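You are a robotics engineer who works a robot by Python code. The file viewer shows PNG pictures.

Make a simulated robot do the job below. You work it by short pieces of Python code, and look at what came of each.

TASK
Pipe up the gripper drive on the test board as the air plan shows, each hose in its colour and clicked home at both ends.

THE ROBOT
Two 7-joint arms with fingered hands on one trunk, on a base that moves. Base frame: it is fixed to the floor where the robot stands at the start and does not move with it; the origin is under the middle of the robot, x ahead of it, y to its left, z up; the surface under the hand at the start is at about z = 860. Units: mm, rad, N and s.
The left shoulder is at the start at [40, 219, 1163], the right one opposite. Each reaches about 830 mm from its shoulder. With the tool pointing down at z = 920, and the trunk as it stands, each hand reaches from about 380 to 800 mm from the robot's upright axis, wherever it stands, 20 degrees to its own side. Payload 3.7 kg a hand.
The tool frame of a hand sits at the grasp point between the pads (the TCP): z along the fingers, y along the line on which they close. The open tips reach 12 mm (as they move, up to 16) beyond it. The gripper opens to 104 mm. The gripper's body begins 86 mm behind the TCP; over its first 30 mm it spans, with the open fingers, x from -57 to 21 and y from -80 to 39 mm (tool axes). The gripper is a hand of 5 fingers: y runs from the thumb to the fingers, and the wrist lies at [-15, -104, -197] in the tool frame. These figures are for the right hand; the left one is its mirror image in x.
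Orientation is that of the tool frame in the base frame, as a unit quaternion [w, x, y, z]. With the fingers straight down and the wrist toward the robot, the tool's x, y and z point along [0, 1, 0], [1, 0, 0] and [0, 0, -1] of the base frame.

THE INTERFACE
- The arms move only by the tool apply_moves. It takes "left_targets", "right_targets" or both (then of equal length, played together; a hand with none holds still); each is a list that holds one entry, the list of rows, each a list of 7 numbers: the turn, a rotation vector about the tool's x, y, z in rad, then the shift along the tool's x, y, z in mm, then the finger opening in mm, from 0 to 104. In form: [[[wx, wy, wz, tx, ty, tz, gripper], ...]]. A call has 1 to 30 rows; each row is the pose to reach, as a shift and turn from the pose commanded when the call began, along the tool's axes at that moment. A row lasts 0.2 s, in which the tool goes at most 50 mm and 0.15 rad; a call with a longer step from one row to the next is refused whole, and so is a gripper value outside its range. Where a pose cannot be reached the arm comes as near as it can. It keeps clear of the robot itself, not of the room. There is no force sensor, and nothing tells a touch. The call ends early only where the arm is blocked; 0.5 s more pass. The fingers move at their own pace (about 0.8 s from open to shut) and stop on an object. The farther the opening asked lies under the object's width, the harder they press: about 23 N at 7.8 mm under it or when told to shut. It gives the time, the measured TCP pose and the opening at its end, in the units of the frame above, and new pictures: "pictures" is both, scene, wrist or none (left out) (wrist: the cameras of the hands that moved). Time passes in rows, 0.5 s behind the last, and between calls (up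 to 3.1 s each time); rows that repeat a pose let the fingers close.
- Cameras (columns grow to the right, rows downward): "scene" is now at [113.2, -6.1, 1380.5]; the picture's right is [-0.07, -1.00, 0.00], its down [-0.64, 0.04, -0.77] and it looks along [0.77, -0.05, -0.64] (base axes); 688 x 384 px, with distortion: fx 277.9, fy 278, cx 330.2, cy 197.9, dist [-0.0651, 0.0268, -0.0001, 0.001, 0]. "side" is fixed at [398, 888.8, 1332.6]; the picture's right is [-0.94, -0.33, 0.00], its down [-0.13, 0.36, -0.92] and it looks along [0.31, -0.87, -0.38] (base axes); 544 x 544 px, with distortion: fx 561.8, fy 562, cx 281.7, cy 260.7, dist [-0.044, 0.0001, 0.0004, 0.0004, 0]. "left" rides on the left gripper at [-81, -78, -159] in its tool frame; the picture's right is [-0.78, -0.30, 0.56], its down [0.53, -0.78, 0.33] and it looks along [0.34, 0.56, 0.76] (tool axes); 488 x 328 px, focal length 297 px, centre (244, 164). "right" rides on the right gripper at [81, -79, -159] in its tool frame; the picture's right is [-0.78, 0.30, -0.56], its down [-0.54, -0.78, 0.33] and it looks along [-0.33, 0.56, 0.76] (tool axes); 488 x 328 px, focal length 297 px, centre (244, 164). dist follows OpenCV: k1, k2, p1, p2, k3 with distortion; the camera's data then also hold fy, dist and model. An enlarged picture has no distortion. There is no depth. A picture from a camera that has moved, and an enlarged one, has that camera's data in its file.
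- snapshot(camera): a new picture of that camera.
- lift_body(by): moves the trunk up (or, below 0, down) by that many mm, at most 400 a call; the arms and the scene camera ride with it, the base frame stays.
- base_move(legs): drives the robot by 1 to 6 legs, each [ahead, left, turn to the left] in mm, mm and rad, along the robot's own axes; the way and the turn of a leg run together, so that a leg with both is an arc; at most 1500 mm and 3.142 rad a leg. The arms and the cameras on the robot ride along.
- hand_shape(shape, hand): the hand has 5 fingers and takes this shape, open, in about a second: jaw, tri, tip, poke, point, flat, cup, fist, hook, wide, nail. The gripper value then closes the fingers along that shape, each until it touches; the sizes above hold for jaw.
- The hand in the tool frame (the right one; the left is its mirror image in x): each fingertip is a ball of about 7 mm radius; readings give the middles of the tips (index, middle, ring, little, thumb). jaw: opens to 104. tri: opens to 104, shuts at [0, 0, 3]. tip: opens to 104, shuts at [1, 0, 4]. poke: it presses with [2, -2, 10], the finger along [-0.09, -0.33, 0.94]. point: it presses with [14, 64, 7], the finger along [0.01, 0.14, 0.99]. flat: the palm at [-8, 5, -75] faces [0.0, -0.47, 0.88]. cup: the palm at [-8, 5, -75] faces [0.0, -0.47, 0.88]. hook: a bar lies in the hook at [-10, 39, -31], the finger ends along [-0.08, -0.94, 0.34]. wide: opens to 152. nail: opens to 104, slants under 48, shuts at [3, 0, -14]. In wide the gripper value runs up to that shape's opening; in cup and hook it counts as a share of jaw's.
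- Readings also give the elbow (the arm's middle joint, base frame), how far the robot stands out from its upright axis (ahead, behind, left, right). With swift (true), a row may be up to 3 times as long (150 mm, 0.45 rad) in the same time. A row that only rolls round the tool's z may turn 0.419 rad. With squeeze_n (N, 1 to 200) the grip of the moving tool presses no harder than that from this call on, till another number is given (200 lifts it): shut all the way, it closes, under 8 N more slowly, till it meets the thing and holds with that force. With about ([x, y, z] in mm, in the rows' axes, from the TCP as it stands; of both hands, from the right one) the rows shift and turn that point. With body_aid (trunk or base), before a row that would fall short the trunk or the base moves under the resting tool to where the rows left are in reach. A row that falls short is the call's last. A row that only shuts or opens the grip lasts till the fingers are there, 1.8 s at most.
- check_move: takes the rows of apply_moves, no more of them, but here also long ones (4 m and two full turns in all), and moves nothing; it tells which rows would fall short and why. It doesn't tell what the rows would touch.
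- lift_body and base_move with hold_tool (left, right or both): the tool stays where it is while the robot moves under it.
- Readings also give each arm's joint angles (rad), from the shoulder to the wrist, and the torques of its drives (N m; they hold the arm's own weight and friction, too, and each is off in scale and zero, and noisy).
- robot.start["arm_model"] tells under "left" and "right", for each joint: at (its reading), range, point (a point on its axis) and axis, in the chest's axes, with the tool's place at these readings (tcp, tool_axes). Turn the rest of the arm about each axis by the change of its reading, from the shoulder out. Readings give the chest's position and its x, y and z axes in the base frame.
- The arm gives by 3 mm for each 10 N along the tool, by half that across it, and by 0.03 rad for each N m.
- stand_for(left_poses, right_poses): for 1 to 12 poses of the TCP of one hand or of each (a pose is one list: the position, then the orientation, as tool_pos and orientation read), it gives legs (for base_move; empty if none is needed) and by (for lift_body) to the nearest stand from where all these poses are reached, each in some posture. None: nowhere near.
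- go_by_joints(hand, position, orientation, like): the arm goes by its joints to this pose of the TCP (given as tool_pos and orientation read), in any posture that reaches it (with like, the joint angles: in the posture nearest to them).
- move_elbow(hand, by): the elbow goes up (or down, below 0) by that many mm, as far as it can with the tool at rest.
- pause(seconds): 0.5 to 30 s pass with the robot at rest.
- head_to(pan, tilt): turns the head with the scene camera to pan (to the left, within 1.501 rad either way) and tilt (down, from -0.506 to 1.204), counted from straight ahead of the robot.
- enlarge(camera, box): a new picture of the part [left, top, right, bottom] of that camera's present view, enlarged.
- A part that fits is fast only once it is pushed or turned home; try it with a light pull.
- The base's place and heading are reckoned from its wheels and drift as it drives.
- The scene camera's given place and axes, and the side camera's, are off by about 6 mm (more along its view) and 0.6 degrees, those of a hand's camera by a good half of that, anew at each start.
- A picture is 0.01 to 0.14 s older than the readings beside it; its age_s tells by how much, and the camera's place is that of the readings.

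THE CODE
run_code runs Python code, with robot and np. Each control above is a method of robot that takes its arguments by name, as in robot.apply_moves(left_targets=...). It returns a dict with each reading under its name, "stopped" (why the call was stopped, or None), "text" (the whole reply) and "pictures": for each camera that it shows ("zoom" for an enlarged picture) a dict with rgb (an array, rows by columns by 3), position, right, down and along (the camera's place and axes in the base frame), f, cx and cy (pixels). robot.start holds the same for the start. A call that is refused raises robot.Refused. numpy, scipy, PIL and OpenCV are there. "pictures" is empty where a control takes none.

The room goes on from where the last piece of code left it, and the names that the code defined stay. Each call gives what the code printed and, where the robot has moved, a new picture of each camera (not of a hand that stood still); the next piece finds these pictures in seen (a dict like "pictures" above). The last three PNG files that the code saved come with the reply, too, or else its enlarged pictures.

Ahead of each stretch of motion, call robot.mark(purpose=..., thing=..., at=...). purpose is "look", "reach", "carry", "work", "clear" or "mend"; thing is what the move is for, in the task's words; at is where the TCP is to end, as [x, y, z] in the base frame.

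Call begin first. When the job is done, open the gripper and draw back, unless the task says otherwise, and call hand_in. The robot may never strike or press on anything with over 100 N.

Request:
begin()

```text
The code runs in /workdir/runs/start0.
clock: 0.0
left_tool_pos: [500.4, 207.4, 1238.3]
left_orientation: [0.0, 0.707, 0.707, -0.001]
left_width: 103.8
left_shape: jaw
left_fingertips: [[-5.9, 58.1, 3.1], [11.3, 59.2, 3.9], [28.4, 60.3, 0.5], [42.8, 56.9, -18.5], [0.7, -58.8, 2.4]]
left_joint angles: [1.969, 0.747, -1.189, 1.635, 1.4, -1.789, 0.836]
left_joint torques: [12.98, -1.74, 5.1, -0.87, -0.49, 0.67, 0.21]
left_elbow: [260.1, 421.5, 1265.5]
right_tool_pos: [563.3, -177.7, 1150.4]
right_orientation: [0.0, 0.707, 0.707, -0.001]
right_width: 103.9
right_shape: jaw
right_fingertips: [[5.8, 57.5, 2.7], [-11.0, 59.4, 3.7], [-28.1, 58.9, 0.3], [-43.4, 56.9, -19.6], [0.1, -59.2, 2.0]]
right_joint angles: [1.738, 0.66, -1.194, 1.592, -1.943, 1.641, -2.295]
right_joint torques: [23.77, 0.07, 5.06, 0.33, -0.81, -0.37, 0.15]
right_elbow: [296.4, -398.6, 1215.8]
trunk travel left (down, up): [-400.0, 71.0]
robot x, y, heading: [2.2, 0.7, -0.005]
stands out: [639.0, 343.0, 497.0, 475.0]
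chest position: [1.9, -0.6, 1163.3]
chest axes: [[1.0, 0.0, -0.0026], [0.0, 1.0, -0.0001], [0.0026, 0.0001, 1.0]]
head pan, tilt: [-0.07, 0.689]
at 0 s; pictures: scene, right, left, side
```

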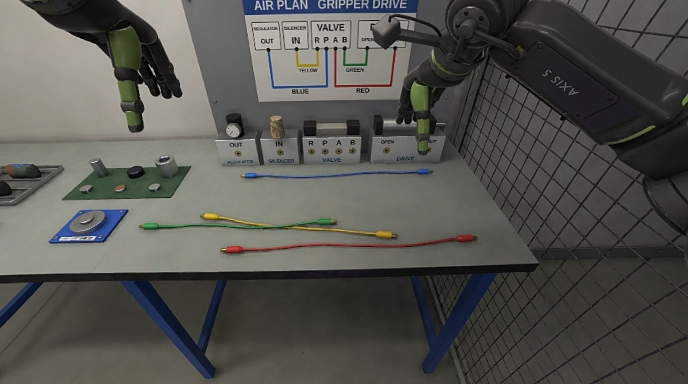

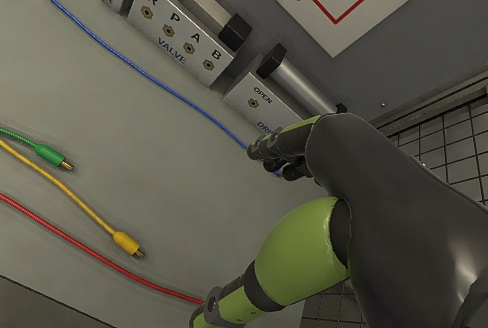

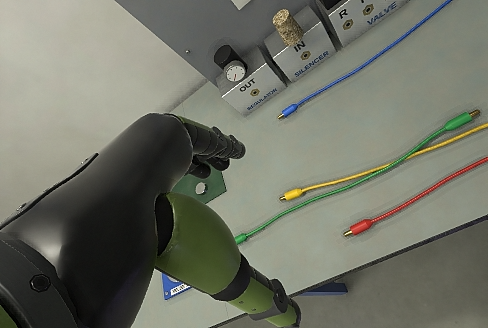

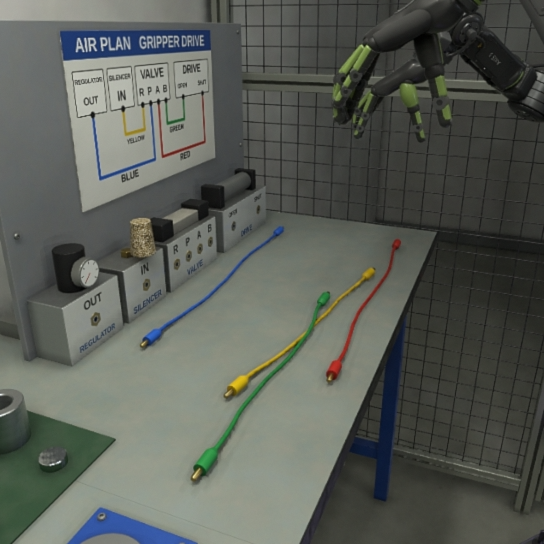

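```python
import numpy as np
from PIL import Image
print(robot.start.keys())
print(robot.start['arm_model'])
for k,v in robot.start['pictures'].items():
    print(k,{a:b for a,b in v.items() if a!='rgb'})
r=robot.enlarge(camera='side',box=[50,20,230,220]); Image.fromarray(r['pictures']['zoom']['rgb']).save('a.png')
print(r['text'])
r=robot.enlarge(camera='scene',box=[205,100,455,185]); Image.fromarray(r['pictures']['zoom']['rgb']).save('b.png')
print({a:b for a,b in r['pictures']['zoom'].items() if a!='rgb'}, r['pictures']['zoom']['rgb'].shape)
r=robot.enlarge(camera='scene',box=[230,0,430,110]); Image.fromarray(r['pictures']['zoom']['rgb']).save('c.png')
```

```text
dict_keys(['stopped', 'text', 'clock', 'left_tool_pos', 'left_orientation', 'left_width', 'left_shape', 'left_fingertips', 'left_joint angles', 'left_joint torques', 'left_elbow', 'right_tool_pos', 'right_orientation', 'right_width', 'right_shape', 'right_fingertips', 'right_joint angles', 'right_joint torques', 'right_elbow', 'trunk travel left (down, up)', 'robot x, y, heading', 'stands out', 'chest position', 'chest axes', 'head pan, tilt', 'pictures', 'arm_model'])
{'left': {'at': [1.96891, 0.747, -1.18909, 1.6359, 1.39923, -1.78949, 0.83636], 'range': [[-1.15192, 2.96706], [-0.40143, 2.56563], [-2.56563, 2.56563], [0.03491, 2.51327], [-2.86234, 2.86234], [-2.00713, 2.00713], [-3.00197, 3.00197]], 'point': [[37.0, 150.4, 0.7], [37.0, 219.0, 0.7], [101.3, 283.6, 28.0], [260.0, 420.8, 103.3], [310.6, 365.7, 163.1], [388.4, 221.6, 276.4], [421.6, 221.6, 232.6]], 'axis': [[0.0, -1.0, -0.0001], [-0.3901, -0.0001, 0.9208], [-0.6756, -0.6794, -0.2864], [0.5951, -0.2732, -0.7558], [-0.3903, 0.7238, -0.569], [-0.5906, -0.6709, -0.4484], [-0.6048, 0.0001, 0.7964]], 'slides': [False, False, False, False, False, False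, False], 'tcp': [493.5, 206.5, 79.6], 'tool_axes': [[-0.0007, 1.0, -0.0007], [1.0, 0.0007, 0.0037], [0.0037, -0.0007, -1.0]]}, 'right': {'at': [1.738, 0.66043, -1.19415, 1.59139, -1.94325, 1.64078, -2.29563], 'range': [[-1.15192, 2.96706], [-0.40143, 2.56563], [-2.56563, 2.56563], [0.03491, 2.51327], [-2.86234, 2.86234], [-2.00713, 2.00713], [-3.00197, 3.00197]], 'point': [[37.0, -150.8, 0.7], [37.0, -219.3, 0.7], [111.1, -277.7, 13.3], [293.9, -399.2, 52.1], [355.0, -341.2, 97.7], [451.4, -192.5, 188.5], [484.7, -192.5, 144.7]], 'axis': [[0.0, -1.0, -0.0001], [0.1689, 0.0001, -0.9856], [0.7784, -0.6135, 0.1333], [-0.3795, -0.2906, 0.8784], [0.484, 0.7468, 0.4561], [-0.5964, 0.6629, -0.4526], [0.605, 0.0006, -0.7963]], 'slides': [False, False, False, False, False, False, False], 'tcp': [556.6, -177.4, -8.3], 'tool_axes': [[-0.0004, 1.0, 0.0004], [1.0, 0.0004, 0.0039], [0.0039, 0.0004, -1.0]]}}
scene {'position': array([ 113.2,   -6.1, 1380.5]), 'right': array([-7.010e-02, -9.975e-01,  3.000e-04]), 'down': array([-0.6368,  0.0445, -0.7697]), 'along': array([ 0.7678, -0.0542, -0.6384]), 'f': 277.9, 'cx': 330.2, 'cy': 197.9, 'fy': 278.0, 'dist': array([-0.0651,  0.0268, -0.0001,  0.001 ,  0.    ]), 'model': 'radial', 'age_s': 0.112}
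right {'position': array([ 485.9,  -95.9, 1309.8]), 'right': array([ 0.2976, -0.7766,  0.5553]), 'down': array([-0.7768, -0.535 , -0.332 ]), 'along': array([ 0.555 , -0.3326, -0.7625]), 'f': 296.6, 'cx': 244.0, 'cy': 164.0, 'age_s': 0.096}
left {'position': array([ 421.1,  125.7, 1396.8]), 'right': array([-0.2957, -0.7767, -0.5562]), 'down': array([-0.7776,  0.5339, -0.3322]), 'along': array([ 0.5549,  0.3343, -0.7618]), 'f': 296.6, 'cx': 244.0, 'cy': 164.0, 'age_s': 0.125}
side {'position': array([ 398. ,  888.8, 1332.6]), 'right': array([-0.943 , -0.3328,  0.    ]), 'down': array([-0.1271,  0.3603, -0.9241]), 'along': array([ 0.3075, -0.8715, -0.382 ]), 'f': 561.8, 'cx': 281.7, 'cy': 260.7, 'fy': 562.0, 'dist': array([-0.044 ,  0.0001,  0.0004,  0.0004,  0.    ]), 'model': 'radial', 'age_s': 0.129}
2.67 times; it has an f, cx and cy of its own
{'position': array([ 113.2,   -6.1, 1380.5]), 'right': array([-7.010e-02, -9.975e-01,  3.000e-04]), 'down': array([-0.6368,  0.0445, -0.7697]), 'along': array([ 0.7678, -0.0542, -0.6384]), 'f': 750.6, 'cx': 345.1, 'cy': 343.2, 'age_s': 0.112} (382, 688, 3)
at 0 s; pictures: a.png, b.png, c.png
```

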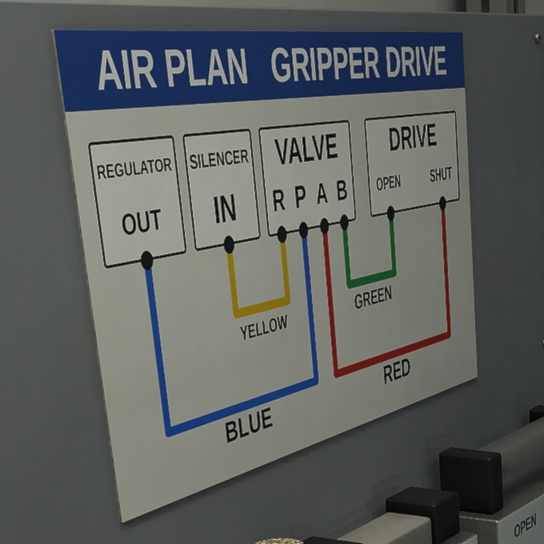

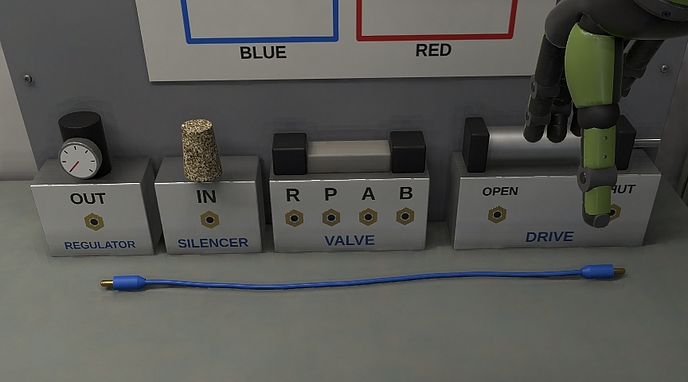

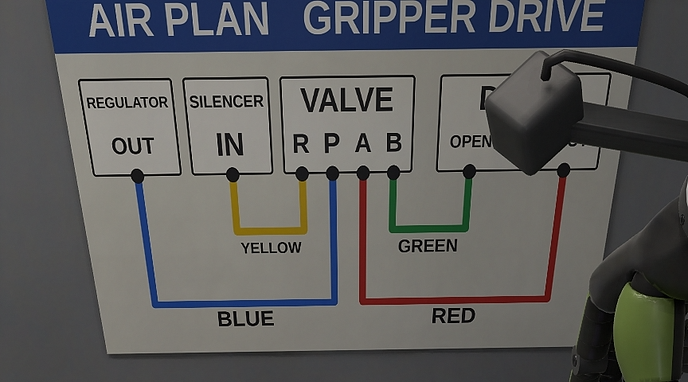

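```python
import cv2, pickle
from scipy.spatial.transform import Rotation as Rot
from scipy.optimize import least_squares
np.set_printoptions(precision=3,suppress=True)
Z={}
def zoom(cam,box,name):
    r=robot.enlarge(camera=cam,box=box); z=r['pictures']['zoom']; Z[name]=z
    Image.fromarray(z['rgb']).save(name+'.png'); return z
def ray(c,uv):
    u,v=uv
    if 'dist' in c and c['dist'] is not None:
        K=np.array([[c['f'],0,c['cx']],[0,c.get('fy',c['f']),c['cy']],[0,0,1]])
        p=cv2.undistortPoints(np.array([[[u,v]]],float),K,np.array(c['dist']))[0,0]
    else: p=np.array([(u-c['cx'])/c['f'],(v-c['cy'])/c['f']])
    d=np.array(c['right'])*p[0]+np.array(c['down'])*p[1]+np.array(c['along'])
    return np.array(c['position'],float),d/np.linalg.norm(d)
def proj(c,P):
    P=np.array(P,float)-c['position']
    q=np.array([P@c['right'],P@c['down'],P@c['along']])
    if 'dist' in c and c['dist'] is not None:
        K=np.array([[c['f'],0,c['cx']],[0,c.get('fy',c['f']),c['cy']],[0,0,1]])
        return cv2.projectPoints(q[None],np.zeros(3),np.zeros(3),K,np.array(c['dist']))[0][0,0]
    return np.array([c['cx']+c['f']*q[0]/q[2],c['cy']+c['f']*q[1]/q[2]])
def tri(*obs):
    A=np.zeros((3,3));b=np.zeros(3);R=[]
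    for c,uv in obs:
        o,d=ray(c,uv);M=np.eye(3)-np.outer(d,d);A+=M;b+=M@o;R.append((o,M))
    P=np.linalg.solve(A,b)
    return P,[round(float(np.linalg.norm(M@(P-o))),1) for o,M in R]
def onz(c,uv,z):
    o,d=ray(c,uv);return o+d*(z-o[2])/d[2]
def onx(c,uv,x):
    o,d=ray(c,uv);return o+d*(x-o[0])/d[0]
zoom('side',[60,240,180,360],'s1');zoom('side',[160,180,280,300],'s2');zoom('scene',[215,125,330,185],'h1')
```

```text
at 0 s; pictures: s1.png, s2.png, h1.png
```

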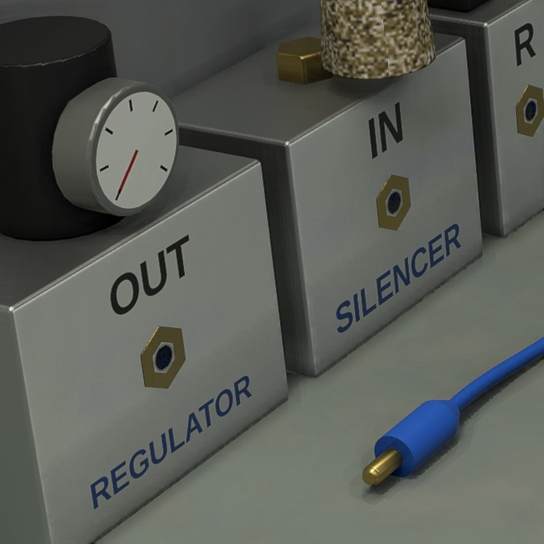

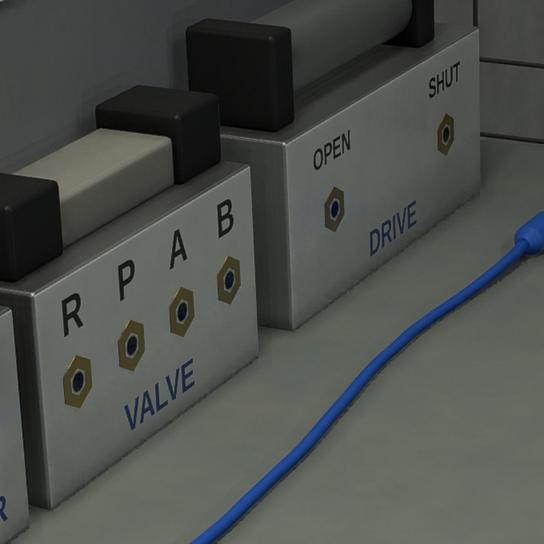

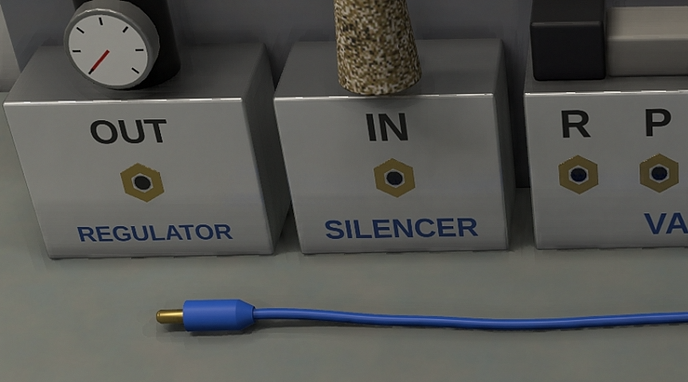

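```python
zoom('scene',[325,125,440,185],'h2');zoom('right',[130,0,290,120],'r1');zoom('left',[220,0,400,130],'l1')
```

```text
at 0 s; pictures: h2.png, r1.png, l1.png
```

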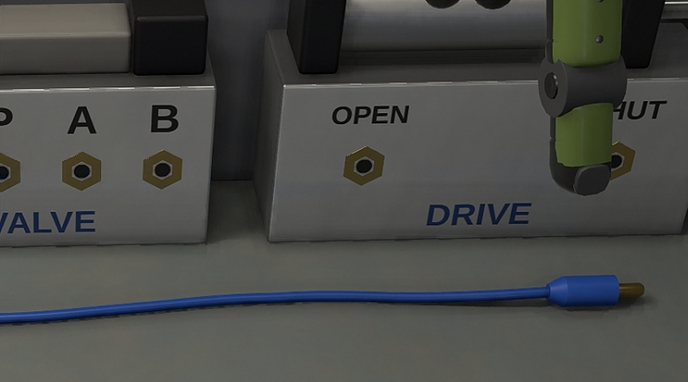

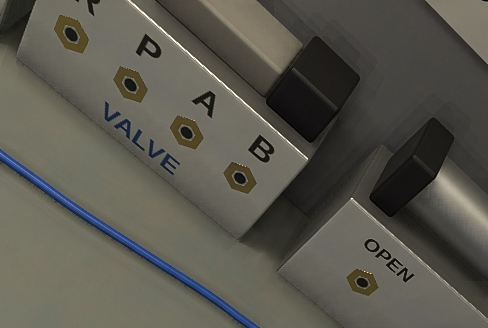

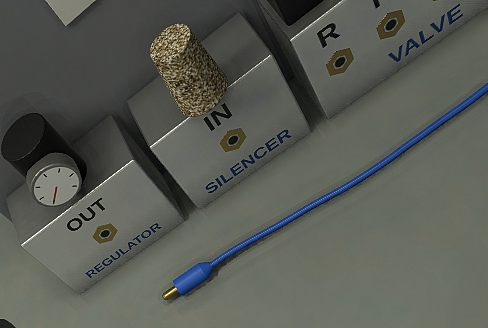

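```python
obs={'OUT':{'s1':(163,358),'h1':(142,183),'l1':(105,233)},
'IN':{'s1':(394,202),'h1':(394,179),'l1':(233,140)},
'R':{'s1':(530,111),'s2':(78,381),'h1':(578,175),'r1':(71,35),'l1':(340,62)},
'P':{'s2':(132,345),'h1':(659,174),'r1':(130,85),'l1':(389,25)},
'A':{'s2':(182,312),'h2':(82,171),'r1':(186,132)},
'B':{'s2':(229,280),'h2':(162,169),'r1':(240,178)},
'OPEN':{'s2':(334,209),'h2':(364,166),'r1':(362,282)},
'SHUT':{'s2':(446,134),'h2':(615,161)}}
for k,o in obs.items():
    print(k,*tri(*[(Z[n],uv) for n,uv in o.items()]))
zoom('scene',[130,195,245,265],'h3');zoom('scene',[300,200,415,260],'h4');zoom('side',[180,340,360,500],'s3')
```

```text
OUT [936.466 247.305 906.168] [2.0, 2.6, 3.6]
IN [930.193 107.157 906.299] [2.1, 3.9, 4.9]
R [926.662   4.482 906.936] [0.8, 1.1, 5.0, 1.9, 6.3]
P [924.954 -40.388 906.563] [1.3, 6.0, 1.8, 6.9]
A [924.286 -88.227 907.2  ] [0.8, 4.0, 3.7]
B [ 922.543 -133.774  907.122] [0.8, 3.9, 3.5]
OPEN [ 918.316 -247.86   906.239] [0.5, 4.9, 4.5]
SHUT [ 916.736 -398.357  904.069] [1.7, 1.7]
at 0 s; pictures: h3.png, h4.png, s3.png
```

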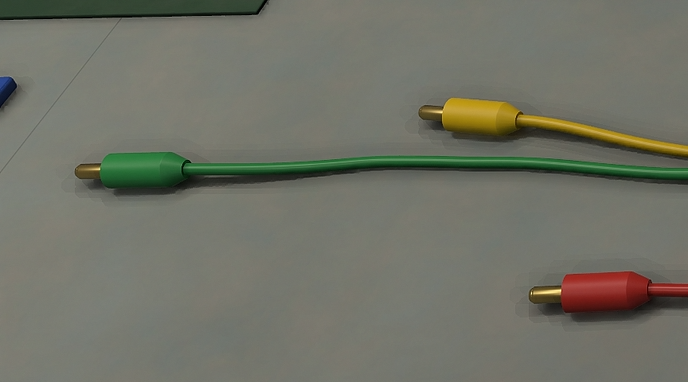

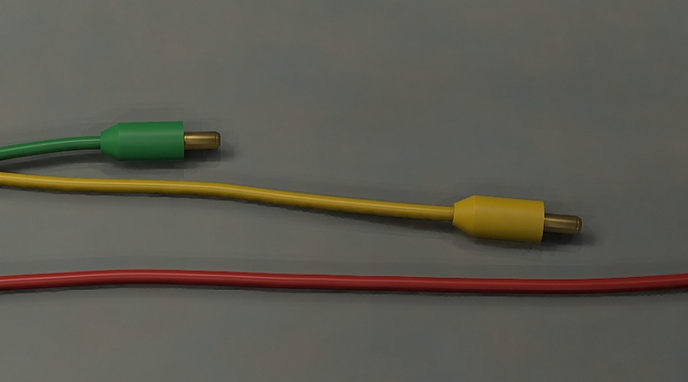

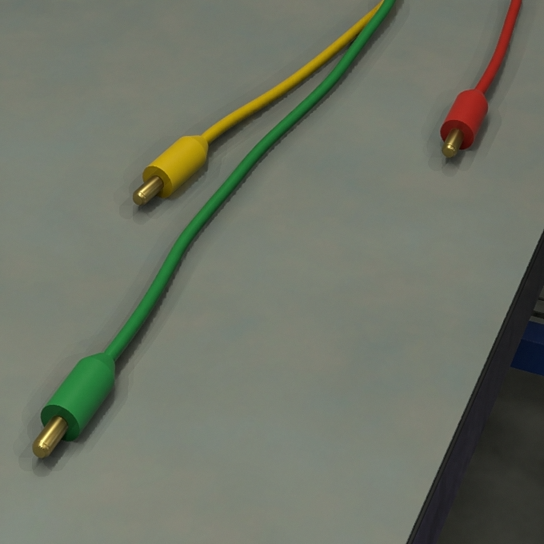

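```python
zoom('scene',[390,200,505,265],'h5');zoom('side',[270,205,410,345],'s4');zoom('left',[220,150,400,270],'l2')
```

```text
at 0 s; pictures: h5.png, s4.png, l2.png
```

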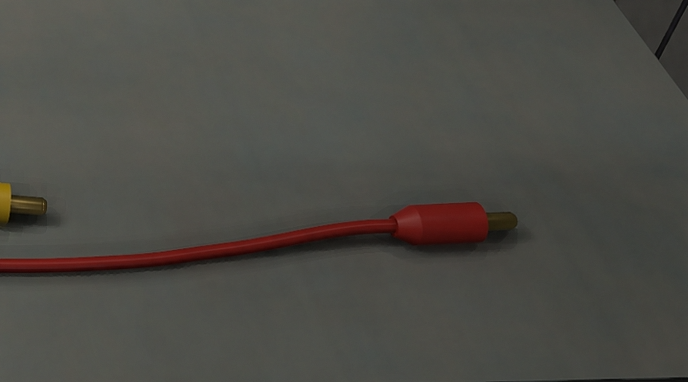

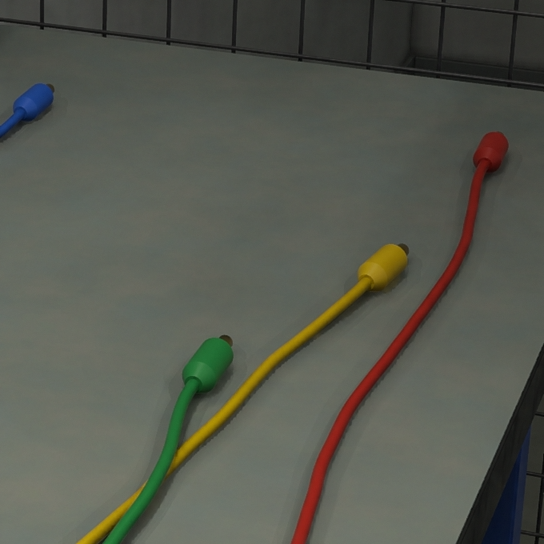

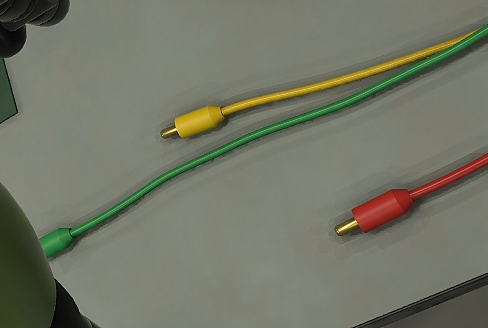

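```python
zoom('right',[10,130,170,270],'r2');zoom('left',[400,90,488,150],'l3');zoom('side',[215,350,275,410],'s5')
```

```text
at 0 s; pictures: r2.png, l3.png, s5.png
```

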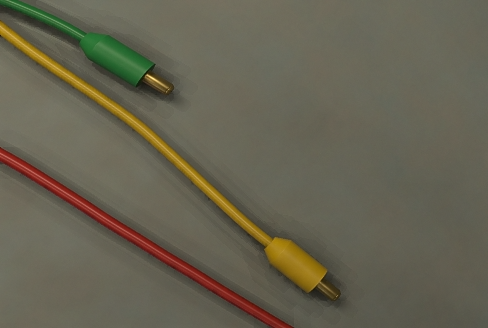

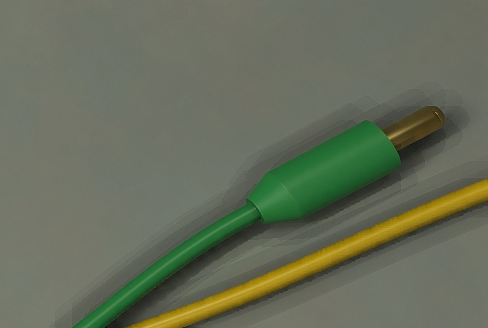

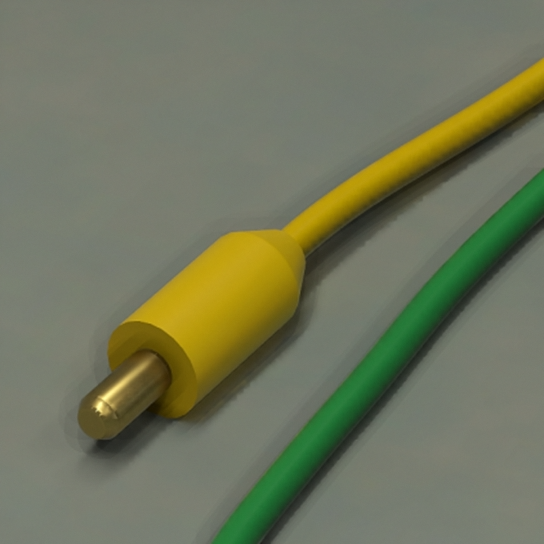

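```python
obs.update({
'BLt':{'s1':(370,477),'h1':(157,316),'l1':(165,297)},'BLb':{'s1':(457,404),'h1':(254,314),'l1':(213,263)},
'BRb':{'h2':(548,292),'s4':(20,114)},
'GLt':{'h3':(76,172),'s3':(40,450)},'GLb':{'h3':(188,169),'s3':(111,357),'l2':(72,234)},
'YLt':{'h3':(420,112),'s3':(139,198),'l2':(162,134)},'YLb':{'h3':(520,120),'s3':(205,139),'l2':(222,112)},
'RLt':{'h3':(530,295),'s3':(449,151),'l2':(337,232)},'RLb':{'h3':(650,290),'s3':(481,92),'l2':(412,196)},
'GRt':{'h4':(220,140),'r2':(172,90),'l3':(442,115)},'GRb':{'h4':(101,143),'s4':(192,381),'r2':(84,39),'l3':(254,211)},
'YRt':{'h4':(581,225),'r2':(338,296)},'YRb':{'h4':(453,213),'s4':(366,283),'r2':(270,243)},
'RRb':{'h5':(394,225),'s4':(484,164)}})
camof={'s':0,'h':1,'l':2,'r':3}
def corr(c,e):
    # e: shift (mm) in camera axes, rotvec in camera axes
    M=np.array([c['right'],c['down'],c['along']],float).T
    d=dict(c); d['position']=np.array(c['position'],float)+M@e[:3]
    M2=M@Rot.from_rotvec(e[3:6]).as_matrix()
    d['right'],d['down'],d['along']=M2.T
    return d
names=list(obs)
P0=np.array([tri(*[(Z[n],uv) for n,uv in obs[k].items()])[0] for k in names])
sig=np.array([[4,4,7,.007,.007,.007]]*2+[[2.5,2.5,4,.005,.005,.005]]*2)
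ports=['OUT','IN','R','P','A','B','OPEN','SHUT']
def res(x):
    E=x[:24].reshape(4,6);zp,zh=x[24:26];P=x[26:].reshape(-1,3);out=[(E/sig).ravel()]
    for i,k in enumerate(names):
        for n,uv in obs[k].items():
            out.append((proj(corr(Z[n],E[camof[n[0]]]),P[i])-uv)/(1.0 if k in ports else 2.0))
        out.append([(P[i,2]-(zh if k in ports else zp))/(0.3 if k in ports else 1.0)])
    return np.concatenate(out)
s=least_squares(res,np.r_[np.zeros(24),868,906,P0.ravel()],x_scale='jac')
E=s.x[:24].reshape(4,6);PT=dict(zip(names,s.x[26:].reshape(-1,3)))
print(E,s.x[24:26],np.sqrt(np.mean(s.fun**2)))
for k in names: print(k,PT[k])
def C(n): return corr(Z[n],E[camof[n[0]]])
PT['BRt']=onz(C('h2'),(644,290),s.x[24]);PT['RRt']=onz(C('h5'),(517,220),s.x[24])
for k in ['BL','BR','GL','GR','YL','YR','RL','RR']:
    d=PT[k+'t']-PT[k+'b'];print(k,PT[k+'t'],np.linalg.norm(d),np.degrees(np.arctan2(d[1],d[0])))
```

```text
[[-2.287  0.677  1.027  0.     0.003 -0.002]
 [-0.973  1.434 13.398  0.002 -0.008  0.005]
 [-0.82  -0.279 -6.132  0.003  0.    -0.   ]
 [-0.38   1.08  -0.044  0.001 -0.001 -0.005]] [867.29  907.853] 0.4296094687430493
OUT [936.009 247.971 907.721]
IN [929.344 108.12  907.852]
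R [924.88    5.791 907.852]
P [922.716 -38.941 907.894]
A [920.87  -84.    907.865]
B [ 918.947 -128.986  907.91 ]
OPEN [ 913.885 -241.275  907.845]
SHUT [ 907.583 -381.591  907.883]
BLt [864.275 235.288 866.766]
BLb [860.74  182.079 867.953]
BRb [ 843.14  -330.941  866.667]
GLt [652.885 464.69  867.12 ]
GLb [649.728 410.966 867.468]
YLt [683.067 311.152 867.148]
YLb [672.376 259.378 867.836]
RLt [559.237 227.678 867.136]
RLb [557.24  175.036 868.014]
GRt [634.101 -53.673 867.403]
GRb [636.943  -1.677 867.468]
YRt [ 573.982 -196.836  867.19 ]
YRb [ 584.291 -145.912  866.865]
RRb [ 552.731 -339.058  867.027]
BL [864.275 235.288 866.766] 53.339349477506325 86.1991697442069
BR [ 839.562 -382.961  867.29 ] 52.146998451299226 -93.93553550668473
GL [652.885 464.69  867.12 ] 53.818309620755414 86.63698795454128
GR [634.101 -53.673 867.403] 52.07356306002043 -93.12849420081155
YL [683.067 311.152 867.148] 52.870351467220914 78.33303540296131
YR [ 573.982 -196.836  867.19 ] 51.95814752947018 -101.44406392250589
RL [559.237 227.678 867.136] 52.68645782098996 87.82837642893003
RR [ 551.276 -391.294  867.29 ] 52.25642427770635 -91.59534496486668
at 0 s; pictures: none, as the robot has not moved
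```

```python
zoom('side',[0,200,160,380],'s6');zoom('side',[320,0,544,160],'s7');zoom('scene',[360,0,500,165],'h6')
```

```text
at 0 s; pictures: s6.png, s7.png, h6.png
```

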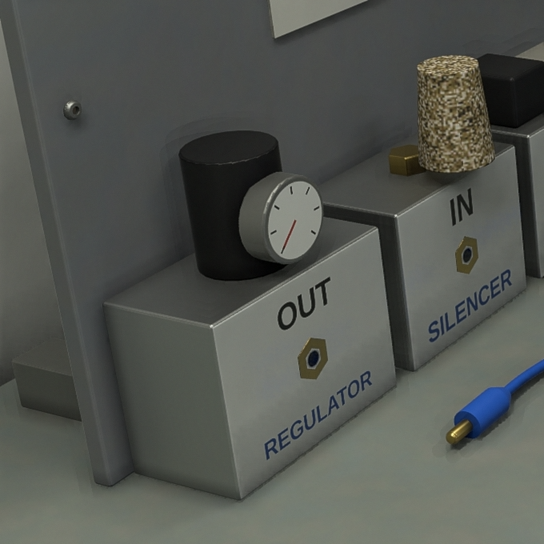

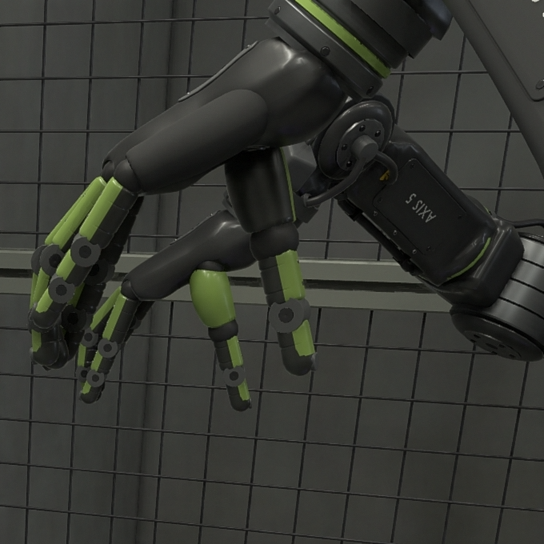

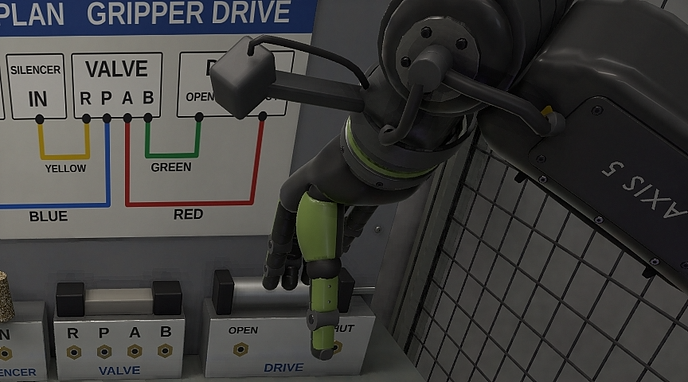

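```python
c=C('s6')
pp=np.array([PT[k] for k in ports]); co=np.polyfit(pp[:,1],pp[:,0],1); print(co, np.degrees(np.arctan(co[0])), pp[:,0]-np.polyval(co,pp[:,1]))
N=np.array([1,-co[0],0]);N/=np.linalg.norm(N); T=np.cross([0,0,1],N)
def onface(c,uv,off=0):
    o,d=ray(c,uv); p0=PT['R']+N*off; return o+d*((p0-o)@N)/(d@N)
def bf(P): q=P-PT['R']; return np.array([q@N,q@T,P[2]])
print(bf(onface(c,(241,499))),bf(onface(c,(212,326))))
for uv in [(241,499),(133,473),(112,485)]: print(bf(onz(c,uv,858.5)))
print(bf(onz(c,(105,304),948)))
print('gauge',bf(tri((c,(294,218)),(C('h1'),(108,49)))[0]))
print('sil',bf(tri((c,(457,168)),(C('h1'),(380,88)))[0]))
sc=corr(robot.start['pictures']['scene'],E[1])
for uv in [(537,264),(300,272),(100,274),(470,172)]: print(onz(sc,uv,858.5))
# hand camera cube
print(onx(C('h6'),(243,75),470), onx(C('h6'),(210,75),470), onx(C('h6'),(243,35),470))
zoom('scene',[0,0,230,140],'h7')
```

```text
[  0.045 924.657] 2.57022377590162 [ 0.22  -0.167 -0.037 -0.193 -0.017  0.08   0.059  0.055]
[  0.    306.869 859.861] [  0.    307.149 958.061]
[  1.626 305.277 858.5  ]
[ 70.461 307.014 858.5  ]
[ 71.902 319.9   858.5  ]
[ 82.75  293.593 948.   ]
gauge [ -0.208 242.15  988.535]
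sil [  0.242 103.067 963.665]
[ 469.257 -497.88   858.5  ]
[491.888  40.156 858.5  ]
[513.374 493.065 858.5  ]
[ 840.352 -511.415  858.5  ]
[ 470.     -91.49  1321.535] [ 470.     -75.104 1321.823] [ 470.     -89.453 1337.868]
at 0 s; pictures: h7.png
```

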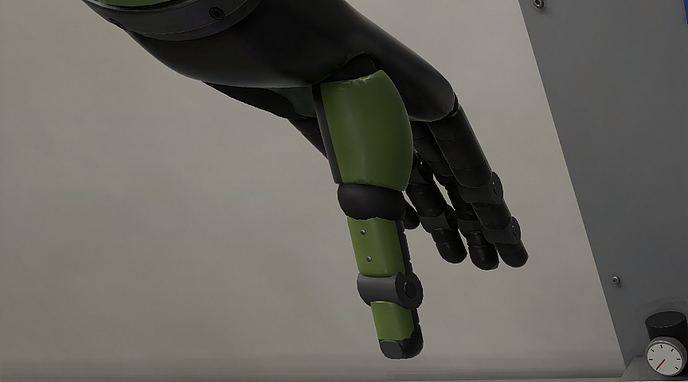

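```python
robot.mark(purpose='look',thing='room for the base at the table',at=[563,-178,1150])
r=robot.head_to(pan=0.0,tilt=1.2); print(r['text'])
Z['down']=r['pictures']['scene']; print({a:b for a,b in Z['down'].items() if a!='rgb'})
Image.fromarray(Z['down']['rgb']).resize((1376,768),Image.LANCZOS).save('down.png')
```

```text
clock: 1.3
left_tool_pos: [500.7, 207.6, 1238.2]
left_orientation: [0.0, 0.707, 0.707, -0.001]
left_width: 103.8
left_shape: jaw
left_fingertips: [[-5.9, 58.1, 3.1], [11.3, 59.2, 3.9], [28.4, 60.3, 0.5], [42.8, 56.9, -18.5], [0.7, -58.8, 2.4]]
left_joint angles: [1.969, 0.747, -1.189, 1.634, 1.4, -1.789, 0.834]
left_joint torques: [12.75, -2.1, 5.05, -0.82, -0.51, 0.61, 0.18]
left_elbow: [260.1, 421.5, 1265.5]
right_tool_pos: [563.6, -177.4, 1150.3]
right_orientation: [0.0, 0.707, 0.707, -0.001]
right_width: 103.9
right_shape: jaw
right_fingertips: [[5.8, 57.5, 2.7], [-11.0, 59.4, 3.7], [-28.1, 58.9, 0.3], [-43.4, 56.9, -19.6], [0.1, -59.2, 2.0]]
right_joint angles: [1.738, 0.658, -1.194, 1.588, -1.943, 1.641, -2.297]
right_joint torques: [23.45, -0.06, 4.96, 0.4, -0.91, -0.41, 0.1]
right_elbow: [296.4, -398.6, 1215.8]
trunk travel left (down, up): [-400.0, 71.0]
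robot x, y, heading: [2.2, 0.7, -0.005]
stands out: [639.0, 343.0, 497.0, 474.0]
chest position: [1.9, -0.6, 1163.3]
chest axes: [[1.0, 0.0, -0.0026], [0.0, 1.0, -0.0001], [0.0026, 0.0001, 1.0]]
head pan, tilt: [0.0, 1.199]
{'position': array([  81.6,    0.1, 1342.1]), 'right': array([-0.001, -1.   ,  0.   ]), 'down': array([-0.932,  0.   , -0.361]), 'along': array([ 0.361, -0.   , -0.932]), 'f': 277.9, 'cx': 330.2, 'cy': 197.9, 'fy': 278.0, 'dist': array([-0.065,  0.027, -0.   ,  0.001,  0.   ]), 'model': 'radial', 'age_s': 0.12}
at 1 s; pictures: scene, side, down.png
```

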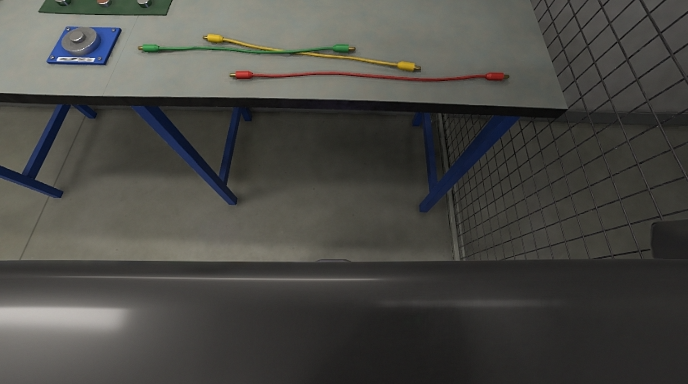

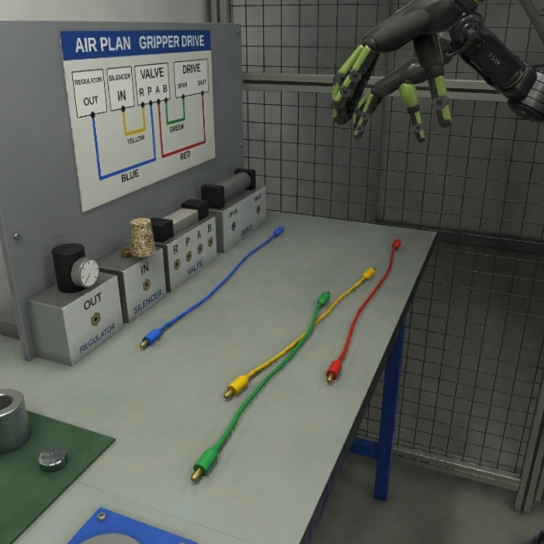

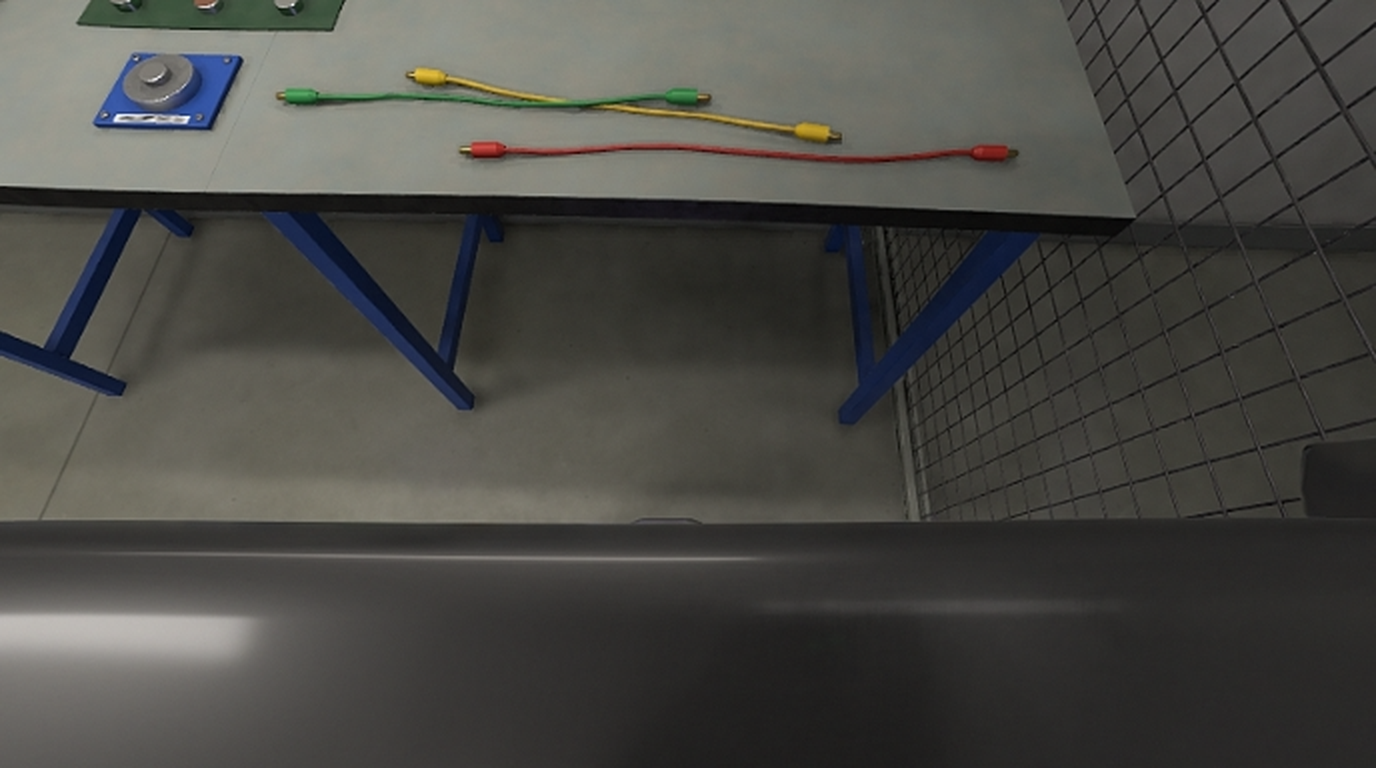

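```python
sc2=corr(Z['down'],E[1])
print('legs',onz(sc2,(233,204),0),onz(sc2,(424,212),0),'fence foot',onz(sc2,(453,255),0),onz(sc2,(441,130),0))
print('chest edge',onz(sc2,(330,260),860),onz(sc2,(330,260),0))
print('blue plate',onz(sc2,(105,64),865),onz(sc2,(121,28),865),'mat',onz(sc2,(167,15),860))
AM=robot.start['arm_model']
def fk(side,q,full=False):
    m=AM[side];R=np.eye(3);t=np.zeros(3);pts=[];axs=[]
    for i in range(7):
        a=np.array(m['axis'][i]);a=a/np.linalg.norm(a);p=np.array(m['point'][i])
        pts.append(R@p+t);axs.append(R@a)
        th=q[i]-m['at'][i];K=np.array([[0,-a[2],a[1]],[a[2],0,-a[0]],[-a[1],a[0],0]])
        Ri=np.eye(3)+np.sin(th)*K+(1-np.cos(th))*K@K
        t=R@(p-Ri@p)+t;R=R@Ri
    P=R@np.array(m['tcp'])+t;M=R@np.array(m['tool_axes']).T
    return (P,M,np.array(pts),np.array(axs)) if full else (P,M)
def ik(side,P,M,q0,marg=0.08,it=80):
    rg=np.array(AM[side]['range']);lo=rg[:,0]+marg;hi=rg[:,1]-marg;q=np.clip(np.array(q0,float),lo,hi)
    for _ in range(it):
        p,m,pts,axs=fk(side,q,True)
        e=np.r_[(P-p)/300,Rot.from_matrix(M@m.T).as_rotvec()]
        if np.linalg.norm(e)<1e-4:break
        J=np.vstack([np.cross(axs,p-pts).T/300,axs.T])
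        dq=J.T@np.linalg.solve(J@J.T+0.003*np.eye(6),e)
        bl=((q<=lo+1e-6)&(dq<0))|((q>=hi-1e-6)&(dq>0))
        if bl.any():
            J[:,bl]=0;dq=J.T@np.linalg.solve(J@J.T+0.003*np.eye(6),e)
        n=np.abs(dq).max()
        if n>0.3:dq*=0.3/n
        q=np.clip(q+dq,lo,hi)
    p,m=fk(side,q)
    return q,np.linalg.norm(P-p),np.linalg.norm(Rot.from_matrix(M@m.T).as_rotvec())
for s_ in ['left','right']:
    p,m,pts,axs=fk(s_,AM[s_]['at'],True);print(s_,np.linalg.norm(pts[3]-pts[1]),np.linalg.norm(pts[5]-pts[3]),m.T@(pts[5]-p))
def ori(side,yaw,alpha=80,roll=0):
    # pin points along base yaw (deg); alpha: angle of the pin from tool z toward the index side (negative: little finger side)
    d=np.array([np.cos(np.radians(yaw)),np.sin(np.radians(yaw)),0]);u=np.array([0,0,1.])
    sg=1 if side=='right' else -1
    a=np.radians(alpha);dt=np.array([sg*np.sin(a),0,np.cos(a)]);ut=np.array([sg*np.sign(a)*np.cos(a),0,-abs(np.sin(a))])
    M=np.array([d,u,np.cross(d,u)]).T@np.array([dt,ut,np.cross(dt,ut)])
    return Rot.from_rotvec(d*np.radians(roll)).as_matrix()@M
def quat(M):
    x,y,z,w=Rot.from_matrix(M).as_quat();return [w,x,y,z]
def mat(q): return Rot.from_quat([q[1],q[2],q[3],q[0]]).as_matrix()
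for side in ['left','right']:
  for al in [80,60,45,-45]:
    for k in (['OUT','R','A'] if side=='left' else ['R','B','SHUT']):
        P=PT[k]-N*15
        r=robot.stand_for(**{side+'_poses':[list(P)+quat(ori(side,-2.6,al))]})
        print(side,al,k,r.get('legs'),r.get('by'))
```

```text
legs [573.155 512.346   0.   ] [ 524.954 -462.081    0.   ] fence foot [ 306.951 -576.328    0.   ] [1018.02  -624.033    0.   ]
chest edge [156.862   5.34  860.   ] [288.413  13.168   0.   ]
blue plate [605.999 532.396 865.   ] [726.755 529.408 865.   ] mat [778.105 426.222 860.   ]
left 317.77193079313975 293.480510426161 [  15.036 -104.361 -197.199]
right 317.81060397664515 293.4895228112922 [ -14.979 -104.439 -197.216]
left 80 OUT [[375.0, 0.0, 0.0]] 0.0
left 80 R [[375.0, -150.0, 0.0]] 0.0
left 80 A [[450.0, -150.0, 0.0]] 0.0
left 60 OUT [[300.0, 0.0, 0.0]] 0.0
left 60 R [[300.0, -150.0, 0.0]] 0.0
left 60 A [[300.0, -225.0, 0.0]] 0.0
left 45 OUT [[300.0, 0.0, 0.0]] 0.0
left 45 R [[300.0, -150.0, 0.0]] 0.0
left 45 A [[300.0, -225.0, 0.0]] 0.0
left -45 OUT [[300.0, 0.0, 0.0]] 0.0
left -45 R [[300.0, 0.0, 0.0]] 0.0
left -45 A [[300.0, -75.0, 0.0]] 0.0
right 80 R [[375.0, 150.0, 0.0]] 0.0
right 80 B [[375.0, 75.0, 0.0]] 0.0
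right 80 SHUT [[375.0, 0.0, 0.0]] 0.0
right 60 R [[300.0, 225.0, 0.0]] 0.0
right 60 B [[300.0, 75.0, 0.0]] 0.0
right 60 SHUT [[300.0, 0.0, 0.0]] 0.0
right 45 R [[300.0, 150.0, 0.0]] 0.0
right 45 B [[300.0, 0.0, 0.0]] 0.0
right 45 SHUT [[225.0, 0.0, 0.0]] -100.0
right -45 R [[300.0, 0.0, 0.0]] 0.0
right -45 B [[300.0, 0.0, 0.0]] 0.0
right -45 SHUT [[300.0, -75.0, 0.0]] 0.0
at 1 s; pictures: scene, side
```

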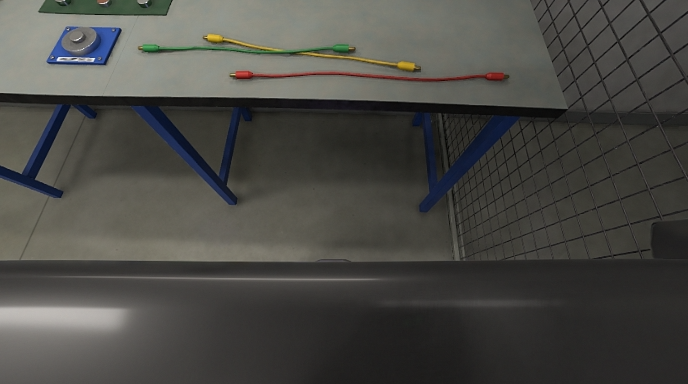

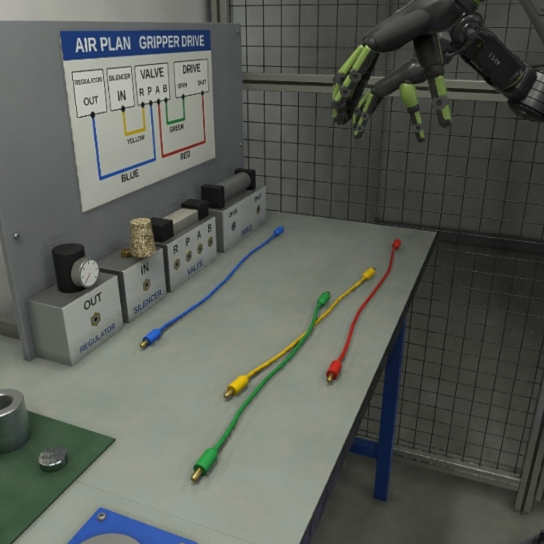

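```python
robot.mark(purpose='reach',thing='blue hose',at=[861,200,868])
r=robot.hand_shape(shape='tip',hand='left'); r=robot.hand_shape(shape='tip',hand='right'); print(r['text'])
ST=r
zoom('side',[320,10,500,160],'s7')
```

```text
clock: 3.2
left_tool_pos: [500.6, 207.6, 1238.2]
left_orientation: [0.0, 0.707, 0.707, -0.001]
left_width: 97.6
left_shape: tip
left_fingertips: [[-0.3, 58.0, 2.2], [8.7, -2.6, -46.8], [25.7, -6.7, -54.7], [36.0, -8.6, -60.2], [-0.4, -60.0, 2.1]]
left_joint angles: [1.969, 0.747, -1.189, 1.634, 1.4, -1.789, 0.834]
left_joint torques: [12.75, -2.09, 5.01, -0.87, -0.5, 0.63, 0.19]
left_elbow: [260.1, 421.5, 1265.5]
right_tool_pos: [563.4, -177.5, 1150.3]
right_orientation: [0.0, 0.707, 0.707, -0.001]
right_width: 98.3
right_shape: tip
right_fingertips: [[0.6, 57.6, 2.6], [-9.2, -4.5, -42.7], [-24.9, -8.2, -50.4], [-37.2, -8.5, -55.6], [0.1, -59.2, 2.0]]
right_joint angles: [1.738, 0.66, -1.196, 1.59, -1.943, 1.641, -2.295]
right_joint torques: [23.59, 0.2, 5.56, -0.03, -0.77, -0.41, 0.0]
right_elbow: [296.4, -398.6, 1215.8]
trunk travel left (down, up): [-400.0, 71.0]
robot x, y, heading: [2.2, 0.7, -0.005]
stands out: [630.0, 343.0, 497.0, 474.0]
chest position: [1.8, -0.6, 1163.3]
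chest axes: [[1.0, 0.0, -0.0025], [0.0, 1.0, -0.0002], [0.0025, 0.0002, 1.0]]
head pan, tilt: [0.0, 1.199]
at 3 s; pictures: scene, right, left, side, s7.png
```

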